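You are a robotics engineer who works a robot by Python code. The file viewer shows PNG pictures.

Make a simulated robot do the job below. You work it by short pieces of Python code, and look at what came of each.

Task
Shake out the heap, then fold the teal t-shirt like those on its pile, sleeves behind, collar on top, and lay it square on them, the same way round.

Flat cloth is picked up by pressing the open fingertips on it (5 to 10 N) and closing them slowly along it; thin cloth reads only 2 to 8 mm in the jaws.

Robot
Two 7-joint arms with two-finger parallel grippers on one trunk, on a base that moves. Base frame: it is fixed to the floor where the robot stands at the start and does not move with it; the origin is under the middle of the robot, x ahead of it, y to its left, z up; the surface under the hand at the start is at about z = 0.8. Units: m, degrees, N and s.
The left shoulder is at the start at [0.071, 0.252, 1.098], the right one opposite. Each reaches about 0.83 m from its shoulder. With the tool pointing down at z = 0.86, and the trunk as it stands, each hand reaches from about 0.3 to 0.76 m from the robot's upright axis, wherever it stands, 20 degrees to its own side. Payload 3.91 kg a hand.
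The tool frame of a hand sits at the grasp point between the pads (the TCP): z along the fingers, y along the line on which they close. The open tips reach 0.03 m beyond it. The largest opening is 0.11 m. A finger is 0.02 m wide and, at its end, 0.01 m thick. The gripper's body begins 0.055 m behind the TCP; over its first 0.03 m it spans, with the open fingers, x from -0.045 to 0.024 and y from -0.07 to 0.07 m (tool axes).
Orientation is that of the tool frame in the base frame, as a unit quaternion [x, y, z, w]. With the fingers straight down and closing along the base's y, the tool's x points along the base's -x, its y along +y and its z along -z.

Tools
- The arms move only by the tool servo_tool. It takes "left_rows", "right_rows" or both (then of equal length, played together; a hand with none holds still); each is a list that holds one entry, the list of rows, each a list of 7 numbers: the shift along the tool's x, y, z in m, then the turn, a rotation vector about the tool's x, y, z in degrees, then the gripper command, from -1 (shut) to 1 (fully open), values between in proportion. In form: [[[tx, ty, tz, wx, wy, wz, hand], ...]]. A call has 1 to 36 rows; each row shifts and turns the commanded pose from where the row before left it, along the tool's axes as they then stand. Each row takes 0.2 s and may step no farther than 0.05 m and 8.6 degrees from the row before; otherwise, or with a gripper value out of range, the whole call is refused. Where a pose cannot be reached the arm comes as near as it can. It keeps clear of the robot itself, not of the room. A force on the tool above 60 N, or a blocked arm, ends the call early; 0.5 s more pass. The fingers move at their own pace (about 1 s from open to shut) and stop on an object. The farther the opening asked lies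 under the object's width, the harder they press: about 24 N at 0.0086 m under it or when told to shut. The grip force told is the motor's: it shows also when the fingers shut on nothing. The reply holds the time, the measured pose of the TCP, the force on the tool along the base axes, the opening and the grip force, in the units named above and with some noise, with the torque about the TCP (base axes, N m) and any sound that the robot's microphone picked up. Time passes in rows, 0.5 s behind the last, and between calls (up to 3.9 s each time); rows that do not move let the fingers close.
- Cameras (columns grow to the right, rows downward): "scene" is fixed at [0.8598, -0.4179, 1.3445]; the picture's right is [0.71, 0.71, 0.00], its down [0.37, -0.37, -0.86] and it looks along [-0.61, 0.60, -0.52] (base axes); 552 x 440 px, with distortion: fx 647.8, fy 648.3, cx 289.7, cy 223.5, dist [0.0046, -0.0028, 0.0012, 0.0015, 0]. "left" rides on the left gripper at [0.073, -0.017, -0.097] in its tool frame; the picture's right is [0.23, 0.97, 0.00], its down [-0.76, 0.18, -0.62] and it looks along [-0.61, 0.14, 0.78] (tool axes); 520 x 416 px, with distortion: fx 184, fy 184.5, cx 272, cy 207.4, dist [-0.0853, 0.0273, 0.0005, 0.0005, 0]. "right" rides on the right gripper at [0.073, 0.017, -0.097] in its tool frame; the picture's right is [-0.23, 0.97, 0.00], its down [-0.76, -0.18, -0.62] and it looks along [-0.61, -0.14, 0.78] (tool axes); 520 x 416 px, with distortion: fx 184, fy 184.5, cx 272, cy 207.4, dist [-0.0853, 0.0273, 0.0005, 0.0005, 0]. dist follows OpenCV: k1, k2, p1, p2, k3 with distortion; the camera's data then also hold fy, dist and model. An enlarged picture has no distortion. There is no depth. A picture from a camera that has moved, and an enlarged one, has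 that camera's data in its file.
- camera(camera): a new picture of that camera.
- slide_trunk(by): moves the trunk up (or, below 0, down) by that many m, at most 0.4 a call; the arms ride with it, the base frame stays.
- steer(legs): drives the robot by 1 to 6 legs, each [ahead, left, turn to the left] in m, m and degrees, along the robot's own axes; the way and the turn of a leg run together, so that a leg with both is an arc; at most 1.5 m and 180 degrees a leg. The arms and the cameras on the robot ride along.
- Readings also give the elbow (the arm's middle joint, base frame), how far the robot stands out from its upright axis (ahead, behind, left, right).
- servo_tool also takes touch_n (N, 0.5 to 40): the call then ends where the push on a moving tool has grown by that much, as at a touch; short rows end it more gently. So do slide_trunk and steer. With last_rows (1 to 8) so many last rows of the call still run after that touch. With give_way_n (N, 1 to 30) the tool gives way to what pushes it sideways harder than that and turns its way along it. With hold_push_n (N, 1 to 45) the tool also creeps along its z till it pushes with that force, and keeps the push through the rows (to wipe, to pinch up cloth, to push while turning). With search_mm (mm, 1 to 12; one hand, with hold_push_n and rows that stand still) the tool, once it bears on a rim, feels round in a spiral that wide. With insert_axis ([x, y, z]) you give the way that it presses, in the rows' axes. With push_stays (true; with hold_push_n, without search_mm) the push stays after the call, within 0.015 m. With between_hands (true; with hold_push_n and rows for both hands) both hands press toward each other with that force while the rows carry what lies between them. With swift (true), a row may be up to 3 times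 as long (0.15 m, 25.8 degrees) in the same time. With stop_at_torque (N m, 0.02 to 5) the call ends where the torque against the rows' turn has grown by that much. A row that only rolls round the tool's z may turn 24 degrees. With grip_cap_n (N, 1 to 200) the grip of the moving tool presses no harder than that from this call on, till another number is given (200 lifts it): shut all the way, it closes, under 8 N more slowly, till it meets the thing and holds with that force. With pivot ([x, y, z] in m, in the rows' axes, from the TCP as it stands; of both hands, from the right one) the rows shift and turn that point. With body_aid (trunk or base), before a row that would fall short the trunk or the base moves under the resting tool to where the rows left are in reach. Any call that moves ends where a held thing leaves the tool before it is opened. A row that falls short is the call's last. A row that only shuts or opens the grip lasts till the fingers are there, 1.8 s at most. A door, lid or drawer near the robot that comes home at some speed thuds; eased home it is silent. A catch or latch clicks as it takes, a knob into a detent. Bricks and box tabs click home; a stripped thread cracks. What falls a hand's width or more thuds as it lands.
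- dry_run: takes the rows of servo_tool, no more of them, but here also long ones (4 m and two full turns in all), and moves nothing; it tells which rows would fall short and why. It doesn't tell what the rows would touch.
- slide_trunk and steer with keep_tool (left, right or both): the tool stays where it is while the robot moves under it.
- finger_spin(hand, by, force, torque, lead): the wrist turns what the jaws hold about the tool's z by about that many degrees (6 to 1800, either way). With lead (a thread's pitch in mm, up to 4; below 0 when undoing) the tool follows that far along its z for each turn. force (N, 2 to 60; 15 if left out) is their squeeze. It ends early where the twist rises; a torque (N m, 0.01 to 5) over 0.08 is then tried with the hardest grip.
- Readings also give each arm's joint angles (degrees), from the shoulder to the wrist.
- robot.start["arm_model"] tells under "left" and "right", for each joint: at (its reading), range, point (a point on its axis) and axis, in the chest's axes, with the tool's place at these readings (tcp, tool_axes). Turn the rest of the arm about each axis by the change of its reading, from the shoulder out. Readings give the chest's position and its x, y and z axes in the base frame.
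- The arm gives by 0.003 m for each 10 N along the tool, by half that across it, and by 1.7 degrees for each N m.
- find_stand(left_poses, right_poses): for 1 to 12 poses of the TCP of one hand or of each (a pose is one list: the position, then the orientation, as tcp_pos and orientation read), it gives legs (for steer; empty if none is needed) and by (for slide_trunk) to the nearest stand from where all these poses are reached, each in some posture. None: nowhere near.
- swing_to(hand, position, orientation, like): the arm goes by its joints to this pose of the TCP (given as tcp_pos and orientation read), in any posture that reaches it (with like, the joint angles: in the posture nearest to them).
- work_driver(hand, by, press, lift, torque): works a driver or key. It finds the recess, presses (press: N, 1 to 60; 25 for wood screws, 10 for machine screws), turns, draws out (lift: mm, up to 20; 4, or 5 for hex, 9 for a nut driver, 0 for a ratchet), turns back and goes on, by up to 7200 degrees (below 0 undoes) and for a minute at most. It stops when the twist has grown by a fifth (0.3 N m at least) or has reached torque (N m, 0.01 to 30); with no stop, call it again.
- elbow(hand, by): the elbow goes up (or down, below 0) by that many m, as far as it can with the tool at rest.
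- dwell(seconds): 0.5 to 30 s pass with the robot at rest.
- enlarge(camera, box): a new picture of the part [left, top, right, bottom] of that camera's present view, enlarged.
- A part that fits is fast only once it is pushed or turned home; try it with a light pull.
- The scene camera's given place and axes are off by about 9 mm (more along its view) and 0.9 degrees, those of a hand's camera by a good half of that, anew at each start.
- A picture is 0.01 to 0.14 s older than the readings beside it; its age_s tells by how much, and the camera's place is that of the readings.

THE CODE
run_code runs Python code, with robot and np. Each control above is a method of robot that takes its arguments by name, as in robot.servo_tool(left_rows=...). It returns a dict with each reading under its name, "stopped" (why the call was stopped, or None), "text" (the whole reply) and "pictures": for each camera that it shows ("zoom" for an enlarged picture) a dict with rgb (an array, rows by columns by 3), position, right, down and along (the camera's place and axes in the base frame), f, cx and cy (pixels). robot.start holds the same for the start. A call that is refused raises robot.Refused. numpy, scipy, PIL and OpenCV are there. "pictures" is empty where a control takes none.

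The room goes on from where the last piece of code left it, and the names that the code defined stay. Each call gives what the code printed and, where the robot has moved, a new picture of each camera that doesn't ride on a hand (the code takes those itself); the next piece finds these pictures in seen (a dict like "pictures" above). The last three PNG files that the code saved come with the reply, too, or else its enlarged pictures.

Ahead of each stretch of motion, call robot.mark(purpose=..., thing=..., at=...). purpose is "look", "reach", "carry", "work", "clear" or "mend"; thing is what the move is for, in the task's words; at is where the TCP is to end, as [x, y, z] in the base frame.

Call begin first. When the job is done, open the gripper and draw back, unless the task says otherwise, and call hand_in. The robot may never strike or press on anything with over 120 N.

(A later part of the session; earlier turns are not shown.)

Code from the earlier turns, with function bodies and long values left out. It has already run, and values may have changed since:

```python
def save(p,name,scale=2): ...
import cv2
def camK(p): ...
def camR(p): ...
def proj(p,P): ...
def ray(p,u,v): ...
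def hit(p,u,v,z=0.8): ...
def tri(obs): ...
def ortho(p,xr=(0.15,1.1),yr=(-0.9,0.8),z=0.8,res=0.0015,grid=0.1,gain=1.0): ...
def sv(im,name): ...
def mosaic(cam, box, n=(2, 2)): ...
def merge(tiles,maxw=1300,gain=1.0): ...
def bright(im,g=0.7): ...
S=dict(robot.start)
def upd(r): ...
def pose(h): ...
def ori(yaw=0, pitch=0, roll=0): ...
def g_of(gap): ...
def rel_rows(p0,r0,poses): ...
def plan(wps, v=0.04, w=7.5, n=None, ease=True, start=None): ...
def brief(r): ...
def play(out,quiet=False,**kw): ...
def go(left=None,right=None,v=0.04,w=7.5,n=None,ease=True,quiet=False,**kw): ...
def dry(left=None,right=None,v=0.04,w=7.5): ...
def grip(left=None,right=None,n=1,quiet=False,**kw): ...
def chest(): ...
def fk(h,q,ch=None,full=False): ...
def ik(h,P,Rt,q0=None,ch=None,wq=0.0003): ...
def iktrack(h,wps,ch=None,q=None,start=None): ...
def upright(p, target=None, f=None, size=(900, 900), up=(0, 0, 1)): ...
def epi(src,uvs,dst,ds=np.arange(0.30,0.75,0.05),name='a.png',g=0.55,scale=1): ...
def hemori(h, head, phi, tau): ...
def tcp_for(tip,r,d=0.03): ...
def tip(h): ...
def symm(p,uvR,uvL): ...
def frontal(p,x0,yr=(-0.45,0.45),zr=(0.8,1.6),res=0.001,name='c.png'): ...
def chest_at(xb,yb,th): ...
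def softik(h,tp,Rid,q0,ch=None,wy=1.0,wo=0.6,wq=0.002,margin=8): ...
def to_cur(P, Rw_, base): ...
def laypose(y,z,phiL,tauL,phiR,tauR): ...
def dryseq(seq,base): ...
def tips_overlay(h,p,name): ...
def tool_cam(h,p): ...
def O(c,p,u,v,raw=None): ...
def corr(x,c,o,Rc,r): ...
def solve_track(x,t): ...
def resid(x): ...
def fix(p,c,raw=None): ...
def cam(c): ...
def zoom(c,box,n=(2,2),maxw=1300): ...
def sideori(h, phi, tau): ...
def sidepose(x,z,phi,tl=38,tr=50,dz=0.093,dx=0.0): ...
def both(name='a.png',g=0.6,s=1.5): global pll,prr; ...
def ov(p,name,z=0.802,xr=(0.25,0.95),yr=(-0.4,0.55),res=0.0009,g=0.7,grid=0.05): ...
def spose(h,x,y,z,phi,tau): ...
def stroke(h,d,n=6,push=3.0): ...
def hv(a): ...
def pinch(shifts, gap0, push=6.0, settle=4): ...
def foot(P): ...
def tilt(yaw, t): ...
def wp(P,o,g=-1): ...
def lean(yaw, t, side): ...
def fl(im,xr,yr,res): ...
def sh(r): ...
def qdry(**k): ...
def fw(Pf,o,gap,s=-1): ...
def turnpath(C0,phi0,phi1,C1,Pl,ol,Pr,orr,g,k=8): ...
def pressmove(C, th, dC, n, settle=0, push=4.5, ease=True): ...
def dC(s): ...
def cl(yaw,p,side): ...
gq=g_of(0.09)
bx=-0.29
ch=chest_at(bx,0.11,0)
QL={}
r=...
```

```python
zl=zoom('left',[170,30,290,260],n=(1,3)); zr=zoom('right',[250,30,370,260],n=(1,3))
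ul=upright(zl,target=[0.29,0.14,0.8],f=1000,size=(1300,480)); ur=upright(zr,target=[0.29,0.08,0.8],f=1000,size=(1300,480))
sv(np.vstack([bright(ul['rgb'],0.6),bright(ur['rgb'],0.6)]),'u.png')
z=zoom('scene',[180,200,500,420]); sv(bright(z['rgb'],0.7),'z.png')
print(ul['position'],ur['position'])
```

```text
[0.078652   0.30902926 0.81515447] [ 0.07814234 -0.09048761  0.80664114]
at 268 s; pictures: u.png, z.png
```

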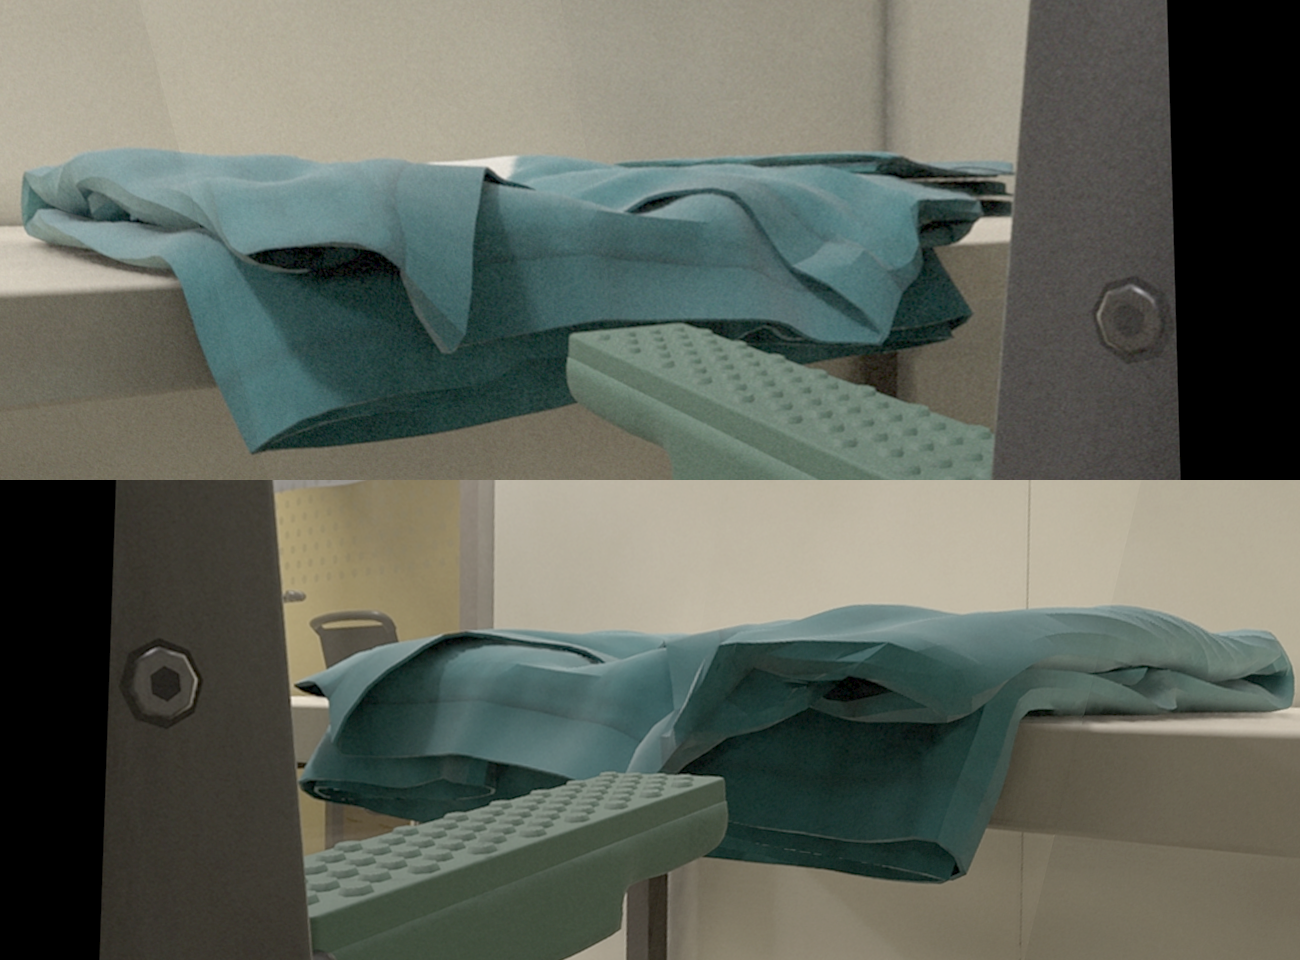

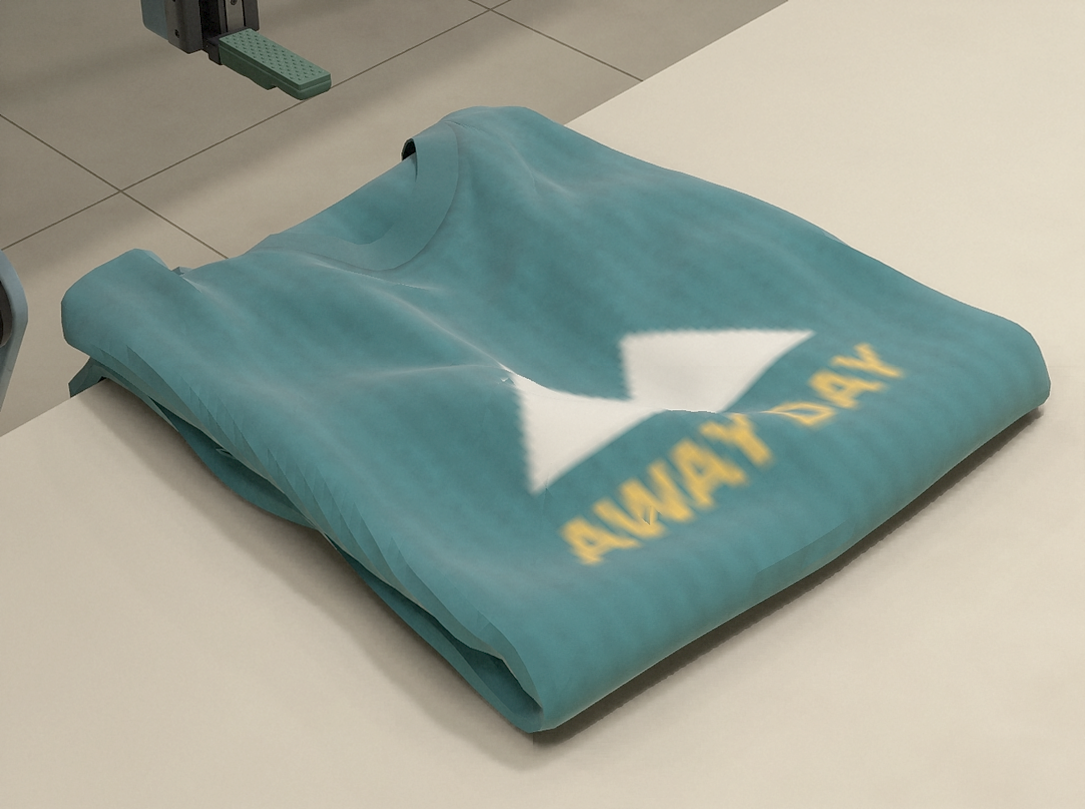

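```python
for nm,a,b in[('hem L',(253,452),(301,312)),('hem R',(971,317),(962,398)),('collar L',(449,352),(342,275)),('collar R',(884,343),(630,292)),('sh L',(252,257),(298,206)),('sh R top',(918,200),(722,163))]:
    X,e=tri([(ul,*a),(ur,*b)]); print(nm,np.round(X,4),e)
def hitx(p,u,v,x):
    r=ray(p,u,v); o=np.array(p['position']); return o+r*(x-o[0])/r[0]
print('edge L top/bot',np.round(hitx(ul,150,290,0.306),4),np.round(hitx(ul,150,395,0.306),4),'bend',np.round(hitx(ul,172,266,0.306),4))
print('edge R top/bot',np.round(hitx(ur,1060,250,0.302),4),np.round(hitx(ur,1060,355,0.302),4),'bend',np.round(hitx(ur,1022,232,0.302),4))
print('scene edge',np.round(hit(z,0,436,0.802),4),np.round(hit(z,640,80,0.802),4),np.round(hit(z,790,0,0.802),4))
print('fold corners',np.round(hit(z,533,735,0.804),3),np.round(hit(z,1047,405,0.806),3))
for h,u_,uv in(('left',ul,(568,333)),('right',ur,(724,297))):
    P,o=pose(h); s=-1 if h=='left' else 1; g=S[h+'_finger_gap']
    Pf=P+o.apply([0.01,s*g/2,0.03]); print(h,np.round(Pf,4),proj(u_,Pf[None]),uv)
```

```text
hem L [0.2866 0.2466 0.7656] [0.005, 0.005]
hem R [ 0.2882 -0.008   0.767 ] [0.0002, 0.0002]
collar L [0.2781 0.2067 0.7822] [0.0041, 0.0041]
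collar R [0.2671 0.0699 0.7778] [0.01, 0.01]
sh L [0.2862 0.2458 0.8053] [0.0049, 0.0049]
sh R top [0.273  0.0446 0.8146] [0.0045, 0.0045]
edge L top/bot [0.306  0.2608 0.7931] [0.306  0.2613 0.771 ] bend [0.306  0.2564 0.7979]
edge R top/bot [ 0.302  -0.0241  0.7992] [ 0.302  -0.0243  0.7765] bend [ 0.302  -0.0159  0.803 ]
scene edge [ 0.2995 -0.0622  0.802 ] [0.3052 0.3224 0.802 ] [0.3093 0.4417 0.802 ]
fold corners [ 0.547 -0.031  0.804] [0.58  0.234 0.806]
left [0.1953 0.2315 0.7944] [[562.42295345 332.04968384]] (568, 333)
right [ 0.1949 -0.0098  0.7959] [[722.77649418 291.05911784]] (724, 297)
at 268 s; pictures: none, as the robot has not moved
```

```python
im=ov(z,'o2.png',z=0.818,xr=(0.22,0.62),yr=(-0.08,0.30),res=0.0005,grid=0.02)
SG={'left':(-1,'+y',-1),'right':(1,'-y',1)}
def low(h,Pf,p,gap,toe=4,yaw=0):
    sg,side,s=SG[h]; o=cl(yaw+sg*toe,p,side)
    return (np.array(Pf)-o.apply([0,s*gap/2,0.03]),o,g_of(gap) if gap>0.011 else -1)
for p in(100,110,120,130):
    Lw=[low('left',[0.25,0.23,0.745],p,0.10),low('left',[0.30,0.23,0.757],p,0.10),low('left',[0.298,0.23,0.797],95,0.06)]
    Rw=[low('right',[0.25,0.012,0.745],p,0.10),low('right',[0.296,0.012,0.76],p,0.10),low('right',[0.294,0.012,0.80],95,0.06)]
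    print(p,qdry(left=Lw,right=Rw))
```

```text
100 OK
110 OK
120 OK
130 OK
at 268 s; pictures: scene, o2.png
```

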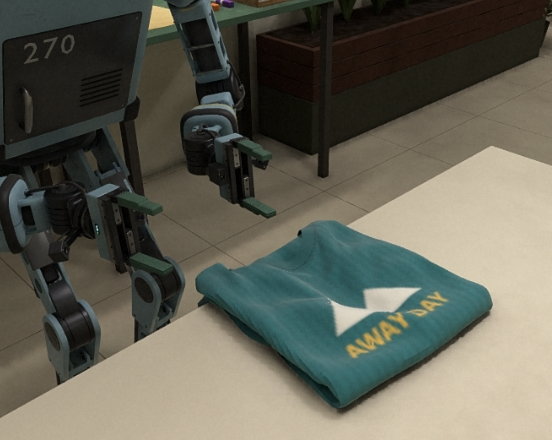

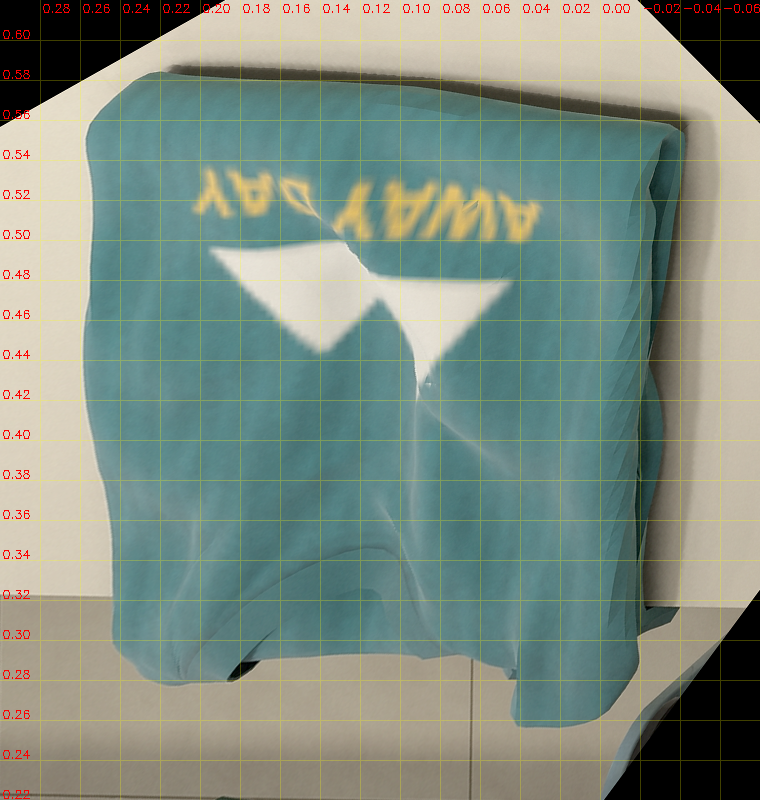

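```python
yL,yR=0.226,0.013
Lw=[low('left',[0.225,yL,0.757],110,0.10),low('left',[0.272,yL,0.742],126,0.10)]
Rw=[low('right',[0.225,yR,0.76],110,0.10),low('right',[0.272,yR,0.747],126,0.10)]
s_=qdry(left=Lw,right=Rw); print(s_)
def sideviews(tl,tr,f=1500,name='u.png',size=(1100,560),bl=[150,90,340,330],br=[200,90,390,330]):
    global zl,zr,ul,ur
    zl=zoom('left',bl,n=(2,2)); zr=zoom('right',br,n=(2,2))
    ul=upright(zl,target=tl,f=f,size=size); ur=upright(zr,target=tr,f=f,size=size)
    sv(np.vstack([bright(ul['rgb'],0.6),bright(ur['rgb'],0.6)]),name)
if s_=='OK':
    robot.mark(purpose='reach',thing='teal t-shirt (collar end, all layers)',at=[0.266,yR,0.807])
    go(left=Lw,right=Rw,v=0.025,w=6)
    sideviews([0.29,yL,0.78],[0.29,yR,0.78],f=900)
    both('a.png')
```

```text
OK
t 269.6 stopped: None
  left [0.2187 0.2299 0.7646] z [ 0.81 -0.05  0.59] y [-0.59  0.04  0.81] F [1.8, 0.8, 0.7] gap 0.0995 gf 0.2 q [41.0, 11.1, -55.5, 58.9, -126.6, -75.2, 55.7]
  right [0.2185 0.0101 0.7703] z [0.81 0.06 0.59] y [ 0.59  0.05 -0.81] F [-0.7, -2.4, 1.0] gap 0.0988 gf 0.1 q [41.8, 10.7, -57.9, 59.9, -124.4, -75.5, 53.1]
   ["left joints allow a turn about the tool's z of: [240.0, -120.0]", "right joints allow a turn about the tool's z of: [120.0, -240.0]"]
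at 270 s; pictures: scene, u.png, a.png
```

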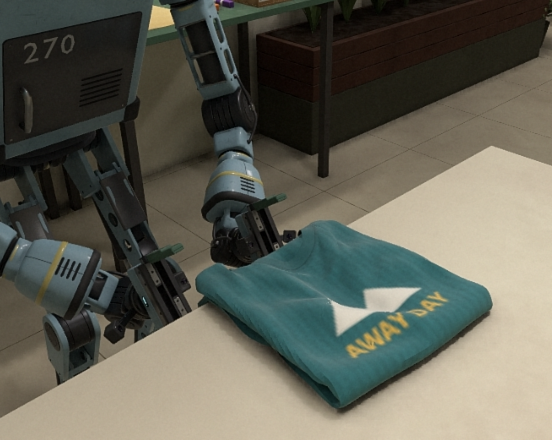

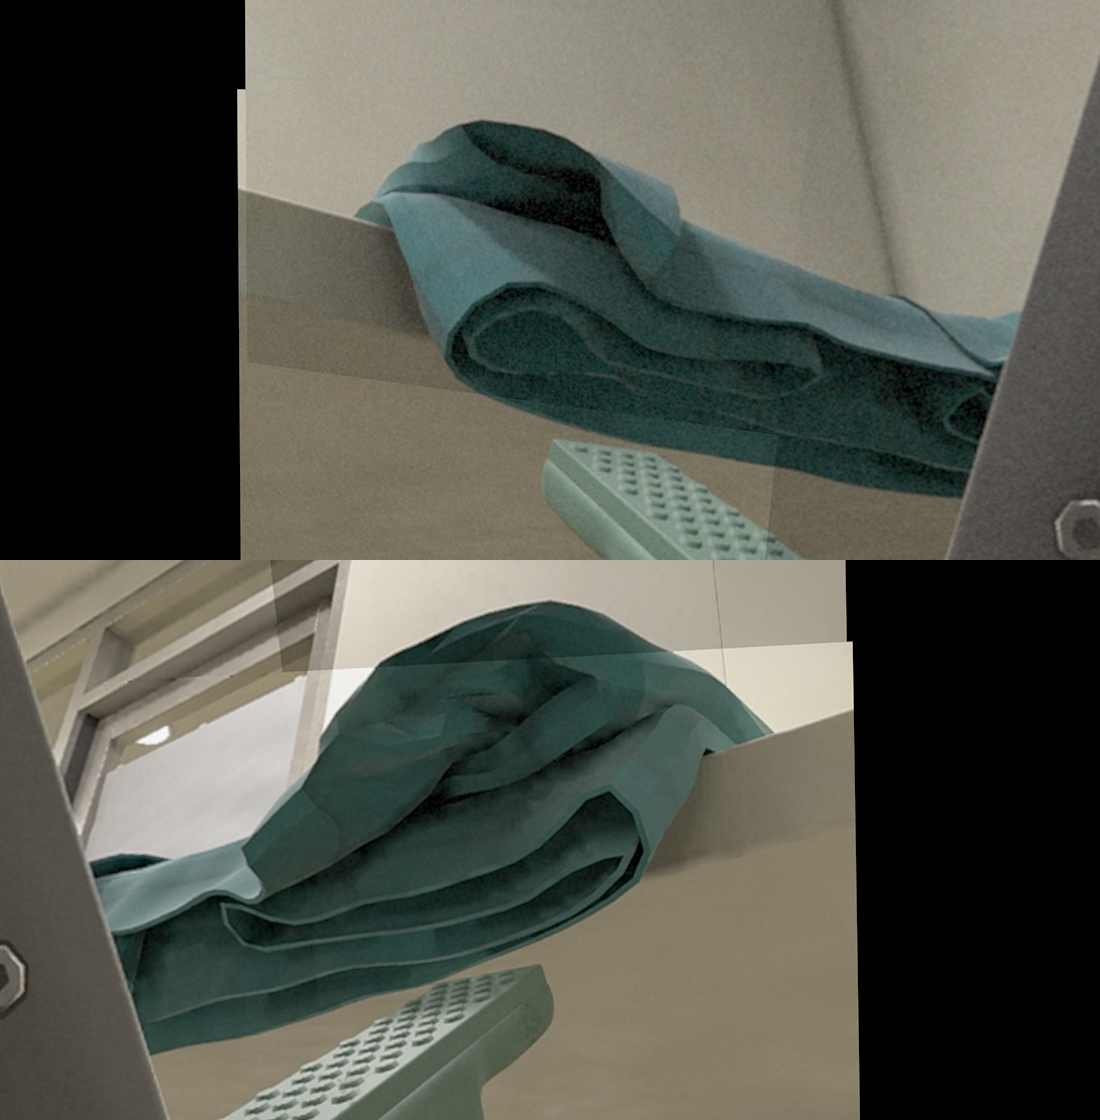

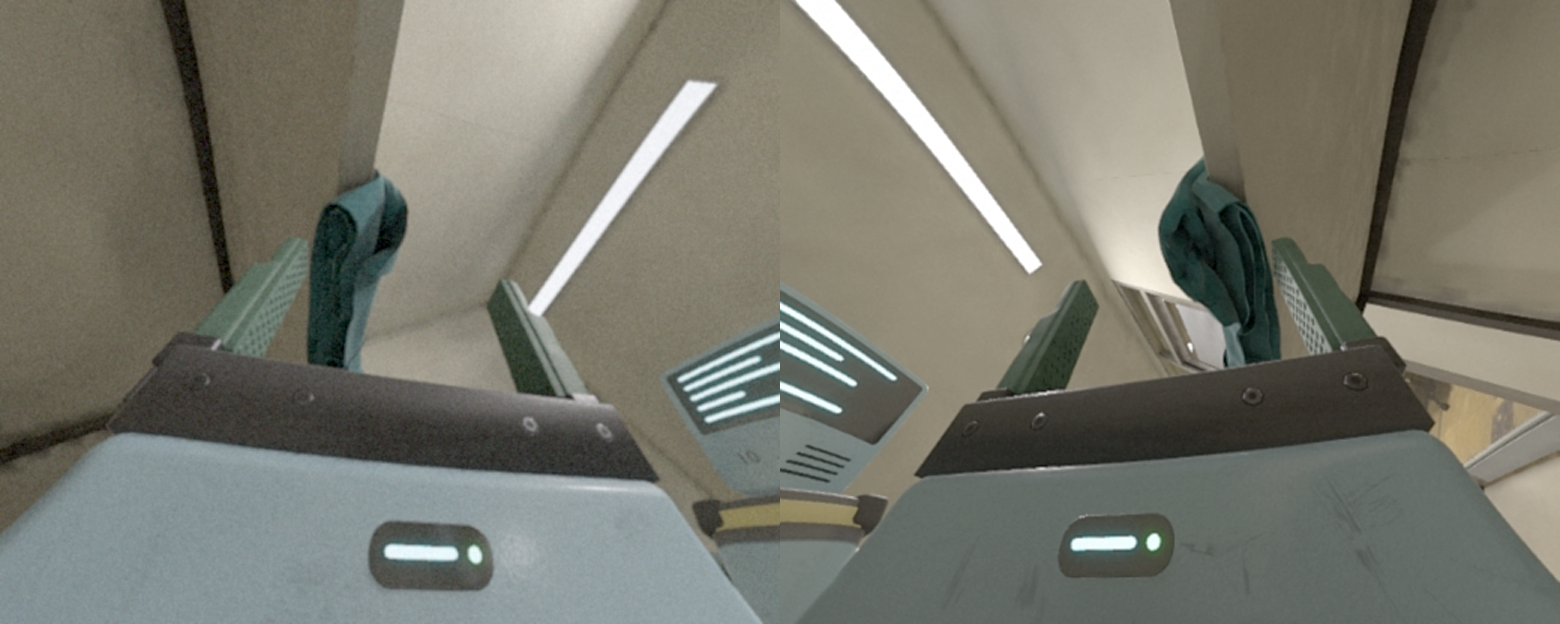

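```python
print(ul['position'],ur['position'])
print('L edge',np.round(hit(ul,300,204,0.795),4),np.round(hit(ul,300,306,0.771),4))
print('R edge',np.round(hit(ur,800,168,0.800),4),np.round(hit(ur,800,272,0.7765),4))
for zz in(0.755,0.76,0.765):
    print(zz,'L corner',np.round(hit(ul,447,355,zz),4),'inner',np.round(hit(ul,520,410,zz),4),np.round(hit(ul,600,432,zz),4),'outer',np.round(hit(ul,520,283,zz+0.008),4))
for zz in(0.76,0.765,0.77):
    print(zz,'R corner',np.round(hit(ur,642,318,zz),4),'inner',np.round(hit(ur,580,358,zz),4),np.round(hit(ur,500,392,zz),4),'outer',np.round(hit(ur,610,232,zz+0.008),4))
for h,u_,uv in(('left',ul,(555,439)),('right',ur,(541,405))):
    P,o=pose(h); s=SG[h][2]; g=S[h+'_finger_gap']
    Pf=P+o.apply([0.01,s*g/2,0.03]); print(h,np.round(Pf,4),proj(u_,Pf[None]),uv)
```

```text
[0.15573096 0.30444322 0.69761945] [ 0.15986817 -0.06810429  0.69531468]
L edge [0.3116 0.2711 0.795 ] [0.3074 0.2692 0.771 ]
R edge [ 0.3081 -0.0336  0.8   ] [ 0.3063 -0.0309  0.7765]
0.755 L corner [0.28   0.2511 0.755 ] inner [0.297  0.2284 0.755 ] [0.3003 0.2084 0.755 ] outer [0.2655 0.2457 0.763 ]
0.76 L corner [0.2908 0.2465 0.76  ] inner [0.3093 0.2218 0.76  ] [0.3129 0.2001 0.76  ] outer [0.2739 0.2412 0.768 ]
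0.765 L corner [0.3017 0.2418 0.765 ] inner [0.3216 0.2152 0.765 ] [0.3255 0.1917 0.765 ] outer [0.2823 0.2367 0.773 ]
0.76 R corner [ 0.2778 -0.012   0.76  ] inner [0.2862 0.0044 0.76  ] [0.2919 0.0255 0.76  ] outer [ 0.2636 -0.0142  0.768 ]
0.765 R corner [ 0.287  -0.0077  0.765 ] inner [0.296 0.01  0.765] [0.3021 0.0327 0.765 ] outer [ 0.2707 -0.0105  0.773 ]
0.77 R corner [ 0.2961 -0.0034  0.77  ] inner [0.3057 0.0156 0.77  ] [0.3123 0.04   0.77  ] outer [ 0.2778 -0.0068  0.778 ]
left [0.2727 0.2362 0.7419] [[549.12333251 435.40695092]] (555, 439)
right [0.2724 0.0042 0.7479] [[538.42560122 397.71516954]] (541, 405)
at 270 s; pictures: none, as the robot has not moved
```

```python
yL,yR=0.228,0.012
pl_=[(0.300,0.744,126),(0.314,0.755,126),(0.314,0.765,126),(0.303,0.769,126),(0.298,0.775,124),(0.298,0.785,116),(0.300,0.795,100)]
pr_=[(0.297,0.750,126),(0.310,0.761,126),(0.310,0.770,126),(0.300,0.774,126),(0.2955,0.780,124),(0.2955,0.790,116),(0.2975,0.800,100)]
Lw=[low('left',[x,yL,z_],p,0.10) for x,z_,p in pl_]; Rw=[low('right',[x,yR,z_],p,0.10) for x,z_,p in pr_]
s_=qdry(left=Lw,right=Rw); print(s_)
if s_=='OK':
    go(left=Lw,right=Rw,v=0.008,w=4,touch_n=9)
    sideviews([0.28,yL,0.81],[0.28,yR,0.81],f=900)
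    both('a.png')
```

```text
OK
t 275.7 stopped: None
  left [0.2614 0.2299 0.8392] z [ 0.98 -0.07  0.18] y [-0.18  0.01  0.98] F [1.4, 0.3, 0.4] gap 0.0997 gf 0.1 q [31.6, 13.5, -37.3, 96.1, -91.0, -34.3, 11.2]
  right [0.2595 0.0084 0.8424] z [0.98 0.07 0.18] y [ 0.17  0.01 -0.98] F [-0.7, -2.9, 1.5] gap 0.0988 gf 0.1 q [33.5, 14.4, -41.3, 96.5, -87.1, -38.5, 8.6]
   ["left joints allow a turn about the tool's z of: [200.0, -160.0]", "right joints allow a turn about the tool's z of: [160.0, -180.0]"]
at 276 s; pictures: scene, u.png, a.png
```

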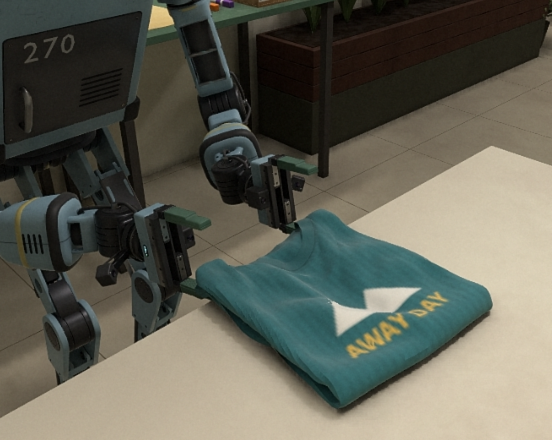

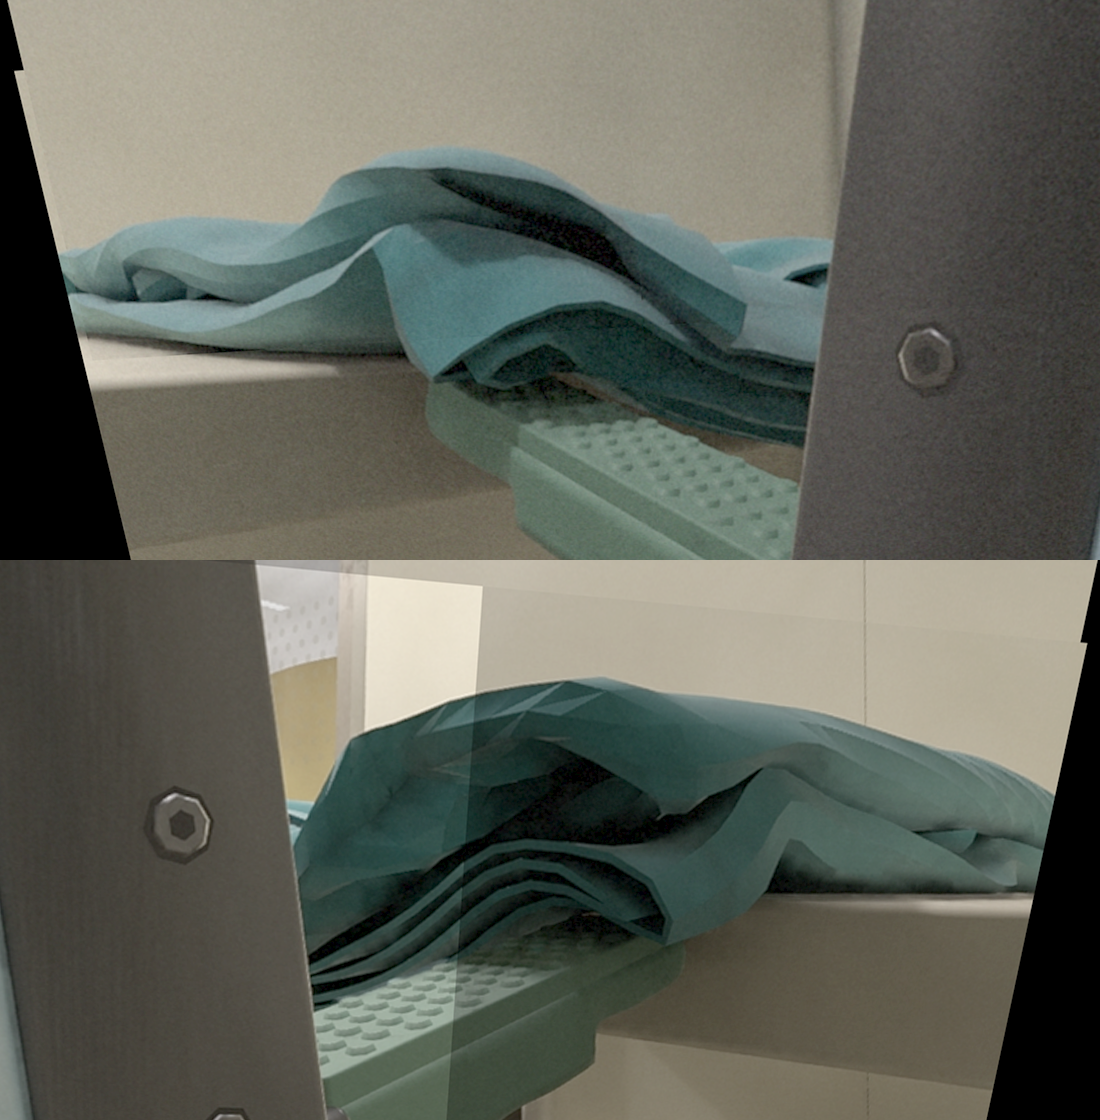

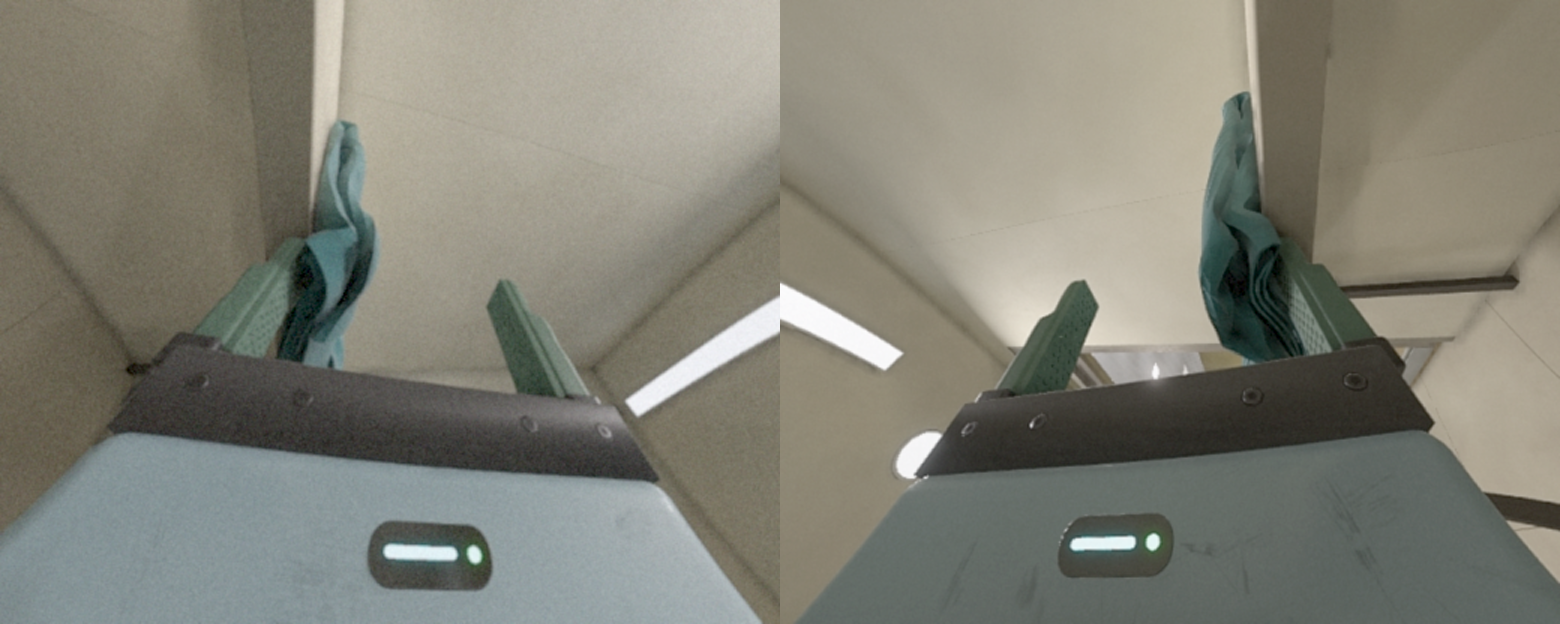

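```python
for p in(135,140,145,150):
    Lw=[low('left',[0.298,yL,0.785],125,0.10),low('left',[0.296,yL,0.770],p,0.10),low('left',[0.296,yL,0.803],p,0.10)]
    Rw=[low('right',[0.296,yR,0.79],125,0.10),low('right',[0.294,yR,0.775],p,0.10),low('right',[0.294,yR,0.808],p,0.10)]
    r=dry(left=Lw,right=Rw)
print(S['trunk travel left (down, up)'],S['chest position'])
z=zoom('scene',[180,190,360,330]); sv(bright(z['rgb'],0.7),'z.png')
```

```text
7 rows: every row is in reach
8 rows: every row is in reach
9 rows: every row is in reach
9 rows: left hand would fall short: row 7 (row 7: the arm is stretched; short by 0.006 m and 5.0 degrees; another posture of the arm reaches the last pose; with body_aid the robot looks for a place from which the rows are in reach)
right hand would fall short: row 7 (row 7: the arm is stretched; short by 0.006 m and 5.0 degrees; another posture of the arm reaches the last pose; with body_aid the robot looks for a place from which the rows are in reach)
[-0.408, 0.106] [-0.2469, 0.111, 1.1545]
at 276 s; pictures: scene, z.png
```

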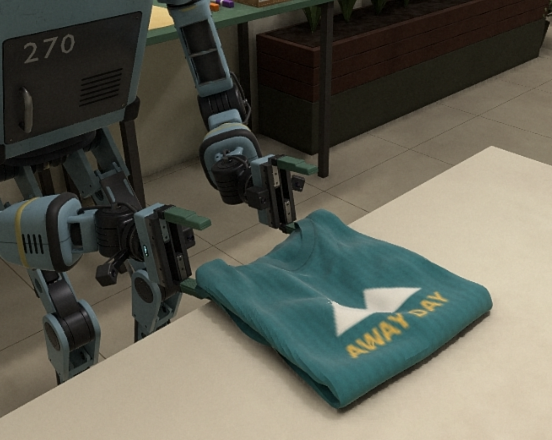

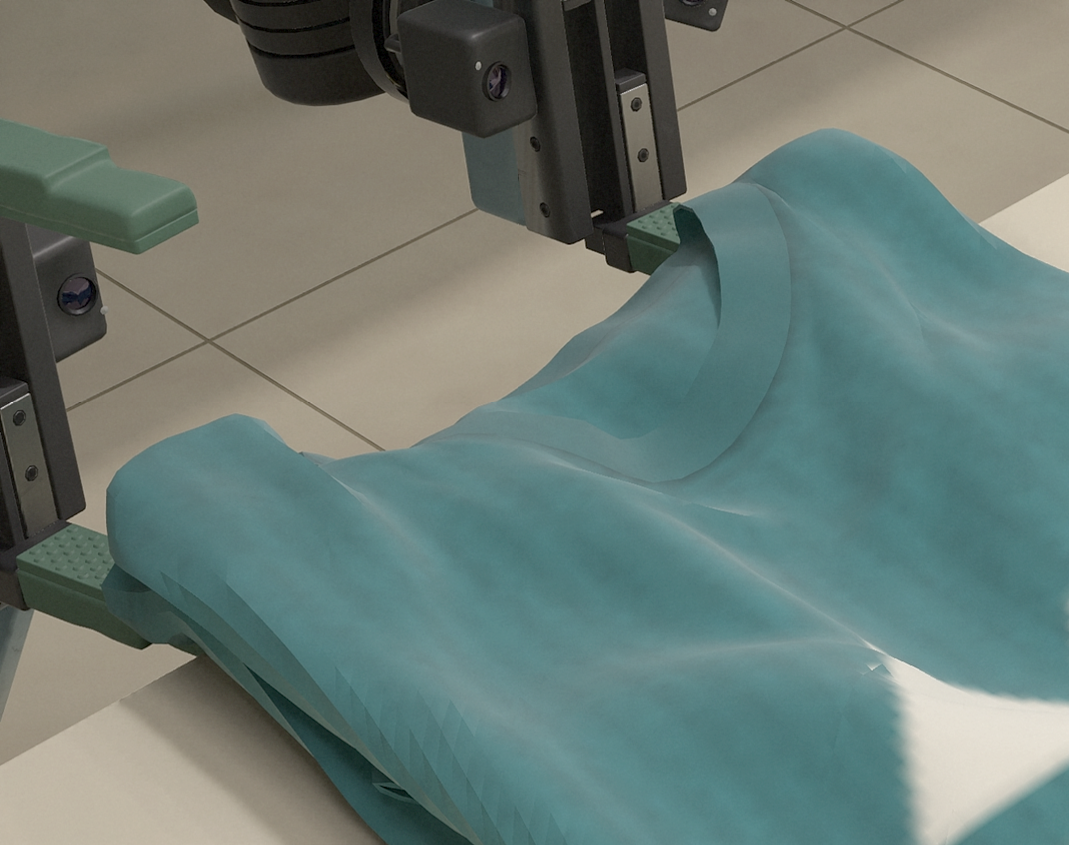

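```python
def hity(p,u,v,y):
    r=ray(p,u,v); o=np.array(p['position']); return o+r*(y-o[1])/r[1]
print(ul['position'],ur['position'])
for pt in[(105,592),(103,605),(140,640)]:
    for q in[(668,383),(652,320)]: print(pt,q,[np.round(x,4) for x in tri([(z,*pt),(ur,*q)])])
for y in(0.244,0.25): print('L corner',np.round(hity(ul,435,378,y),4),'apex',np.round(hity(ul,385,230,y),4))
for nm,uv,y in[('inner a',(500,387),0.236),('inner b',(560,372),0.225),('top hem',(590,305),0.232),('shoulder',(435,170),0.245),('shoulder2',(600,232),0.228),('collar',(735,345),0.21)]:
    print(nm,np.round(hity(ul,*uv,y),4))
for nm,uv,y in[('corner',(668,383),-0.008),('bottom a',(590,350),0.002),('bottom b',(520,338),0.012),('top',(540,280),0.005),('apex',(780,215),-0.01)]:
    print(nm,np.round(hity(ur,*uv,y),4))
# draw the pad outlines
for h,u_,nm in(('left',ul,'ul.png'),('right',ur,'ur.png')):
    P,o=pose(h); s=SG[h][2]; g=S[h+'_finger_gap']; im=bright(u_['rgb'],0.55).copy()
    for d in(0.03,0.02,0.01,0.0,-0.01):
        uv=proj(u_,np.array([P+o.apply([x,s*g/2,d]) for x in(-0.01,0.01)])).astype(int); cv2.line(im,tuple(uv[0]),tuple(uv[1]),(255,0,0),1)
    globals()['im_'+h]=im
sv(np.vstack([im_left,im_right]),'u.png')
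```

```text
[0.17609265 0.30592228 0.80858567] [ 0.1747213  -0.07128733  0.80333487]
(105, 592) (668, 383) [array([ 0.2696, -0.0108,  0.7999]), array([0.0049, 0.0049])]
(105, 592) (652, 320) [array([ 0.2711, -0.0103,  0.8049]), array([0.0013, 0.0013])]
(103, 605) (668, 383) [array([ 0.2702, -0.0116,  0.7987]), array([0.0034, 0.0034])]
(103, 605) (652, 320) [array([ 0.2716, -0.0112,  0.8037]), array([0.0002, 0.0002])]
(140, 640) (668, 383) [array([ 0.2804, -0.0079,  0.7956]), array([0.0002, 0.0002])]
(140, 640) (652, 320) [array([ 0.2817, -0.0076,  0.8011]), array([0.0037, 0.0037])]
L corner [0.2851 0.244  0.7964] apex [0.3004 0.244  0.8177]
L corner [0.2746 0.25   0.7976] apex [0.2884 0.25   0.8168]
inner a [0.281 0.236 0.795]
inner b [0.2815 0.225  0.7965]
top hem [0.2661 0.232  0.8066]
shoulder [0.2834 0.245  0.8249]
shoulder2 [0.2688 0.228  0.8164]
collar [0.261  0.21   0.8009]
corner [ 0.2804 -0.008   0.7955]
bottom a [0.2763 0.002  0.7998]
bottom b [0.2731 0.012  0.8014]
top [0.269  0.005  0.8094]
apex [ 0.3127 -0.01    0.8212]
at 276 s; pictures: u.png
```

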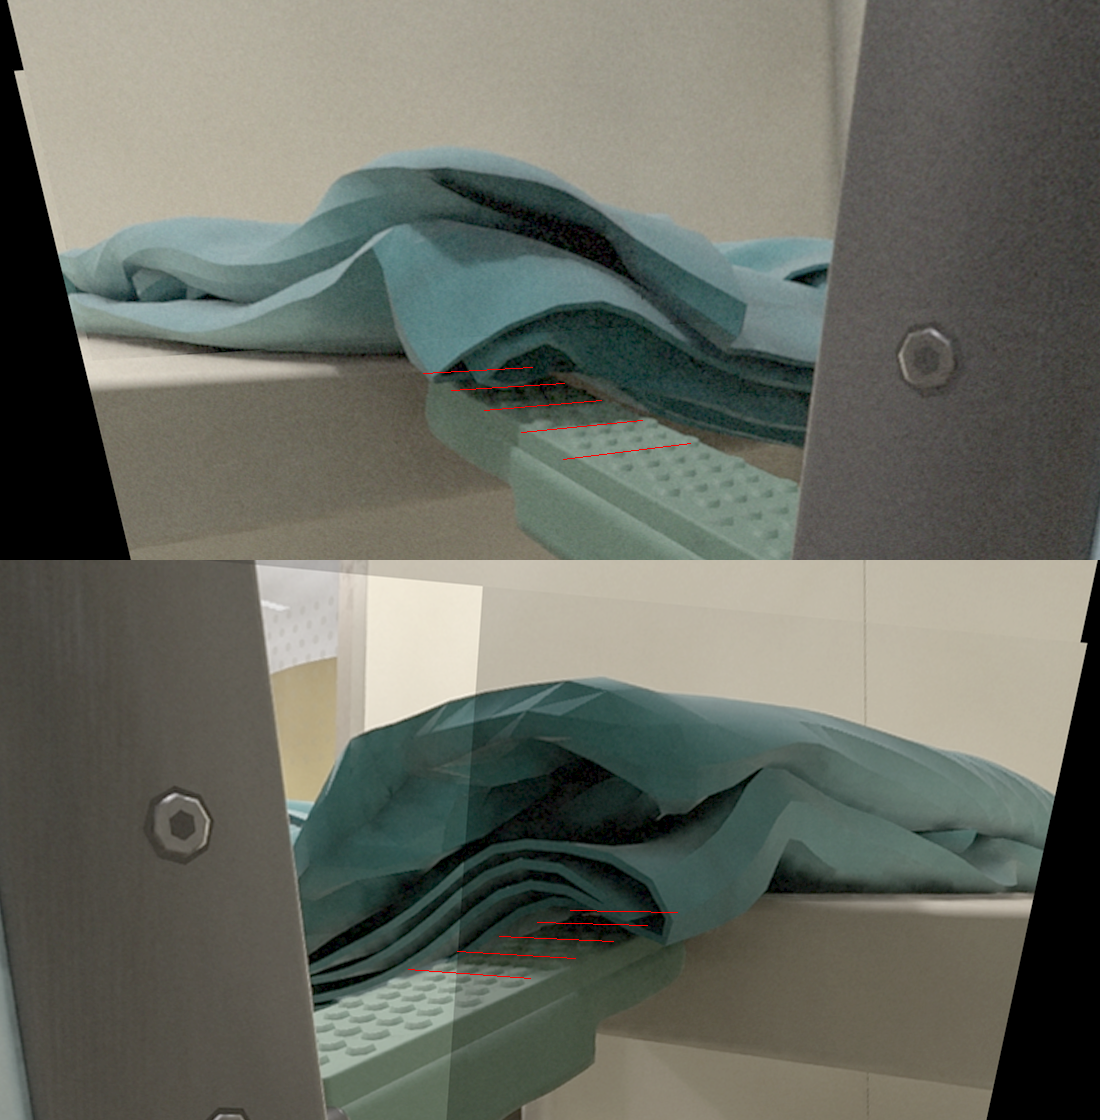

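```python
Lw=[low('left',[0.301,yL,0.802],95,0.07),low('left',[0.302,yL,0.806],91,0.04),low('left',[0.302,yL,0.807],90,0.016)]
Rw=[low('right',[0.298,yR,0.806],95,0.07),low('right',[0.299,yR,0.810],91,0.04),low('right',[0.299,yR,0.811],90,0.016)]
s_=qdry(left=Lw,right=Rw); print(s_)
if s_=='OK':
    out=plan({'left':Lw,'right':Rw},v=0.008,w=4)
    for h in out: out[h]+= [(out[h][-1][0],out[h][-1][1],-1)]*3
    play(out)
    sideviews([0.28,yL,0.81],[0.28,yR,0.81],f=900)
```

```text
OK
t 283.0 stopped: None
  left [0.2723 0.2313 0.8146] z [ 1.   -0.07 -0.  ] y [0.01 0.   1.  ] F [1.1, 0.3, 0.6] gap 0.0086 gf 7.5 q [30.9, 11.2, -33.3, 97.0, -68.8, -30.0, -10.2]
  right [0.2683 0.0099 0.8192] z [1.   0.07 0.  ] y [ 0. -0. -1.] F [-1.2, -3.0, 1.6] gap 0.009 gf 9.5 q [32.8, 12.1, -38.1, 97.2, -69.5, -35.5, -8.5]
   ["left joints allow a turn about the tool's z of: [220.0, -80.0]", "right joints allow a turn about the tool's z of: [100.0, -220.0]"]
at 283 s; pictures: scene, u.png
```

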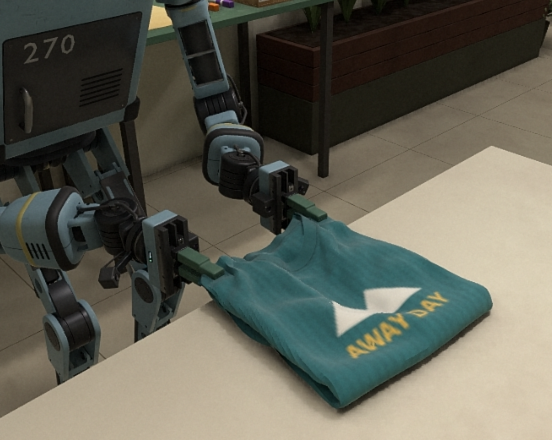

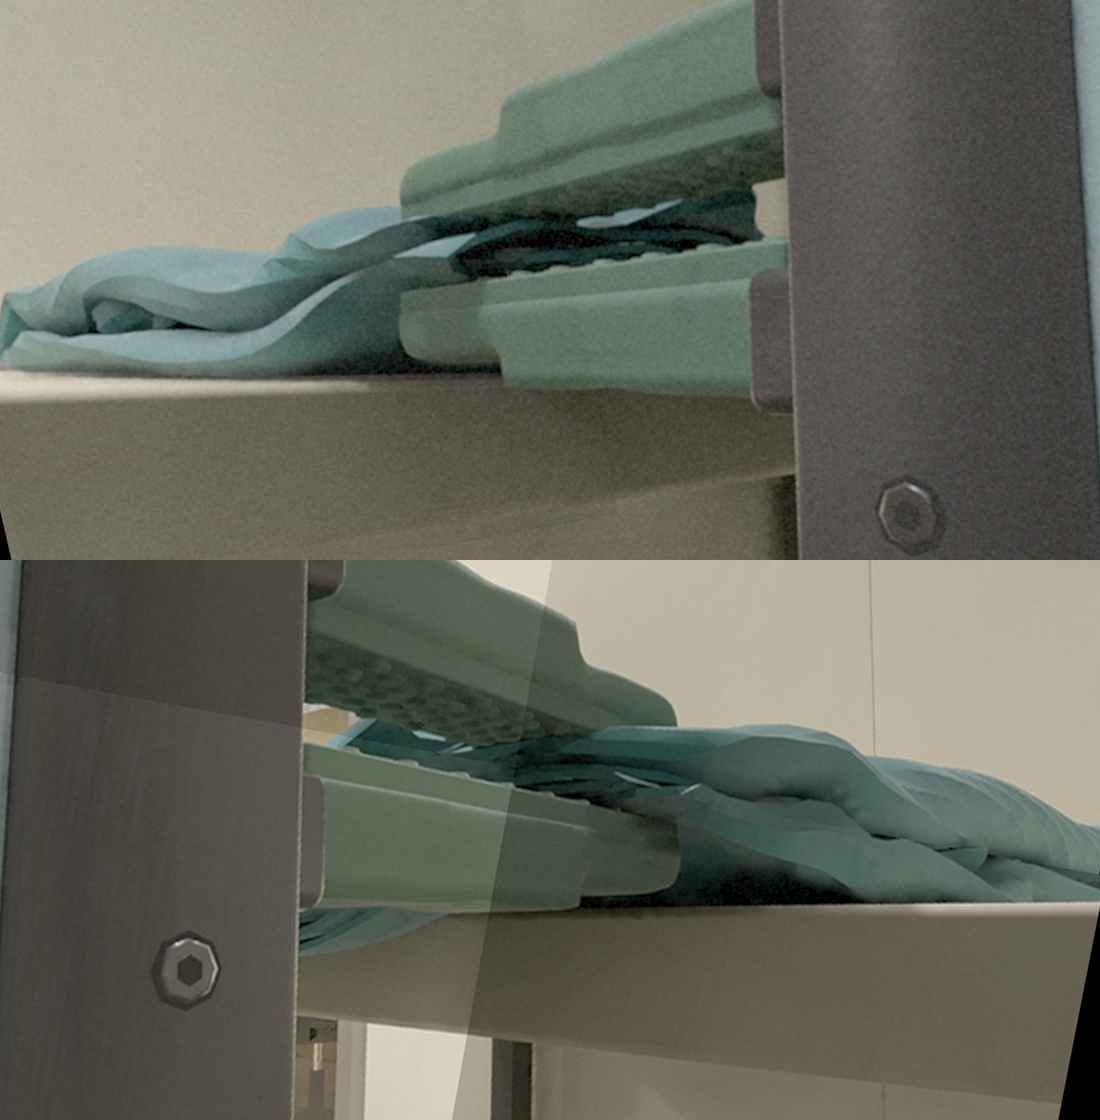

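```python
def cw(h,P,p,yaw=0,toe=4,g=-1):
    sg,side,s=SG[h]; return wp(P,cl(yaw+sg*toe,p,side),g)
TL=tip('left'); TR=tip('right'); print(TL,TR)
Lw=[cw('left',TL+[0.004,0,0.04],86),cw('left',TL+[0.04,0.003,0.16],72)]
Rw=[cw('right',TR+[0.004,0,0.04],86),cw('right',TR+[0.04,-0.003,0.16],72)]
L2=[cw('left',TL+[0.12,0.004,0.365],62)]; R2=[cw('right',TR+[0.12,-0.004,0.365],62)]
s_=qdry(left=Lw+L2,right=Rw+R2); print(s_)
if qdry(left=Lw,right=Rw)=='OK':
    robot.mark(purpose='carry',thing='teal t-shirt (folded)',at=[0.60,-0.60,0.885])
    go(left=Lw,right=Rw,v=0.028)
    both('a.png')
    z=zoom('scene',[180,80,520,420]); sv(bright(z['rgb'],0.7),'z.png')
```

```text
[0.30221529 0.22905183 0.81445351] [0.29822846 0.0119687  0.81928683]
OK
t 285.1 stopped: None
  left [0.3136 0.2328 0.9839] z [ 0.95 -0.06 -0.31] y [ 0.31 -0.03  0.95] F [1.0, -0.4, -0.3] gap 0.0086 gf 8.0 q [56.1, 14.7, -35.0, 114.9, -10.5, -70.8, -52.9]
  right [0.3105 0.007  0.9883] z [ 0.95  0.07 -0.31] y [-0.31 -0.02 -0.95] F [-0.5, -2.6, 0.9] gap 0.0088 gf 8.9 q [56.8, 13.3, -36.5, 115.1, -12.2, -72.4, -51.8]
   ["left joints allow a turn about the tool's z of: [220.0, -80.0]", "right joints allow a turn about the tool's z of: [70.0, -220.0]"]
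at 286 s; pictures: scene, a.png, z.png
```

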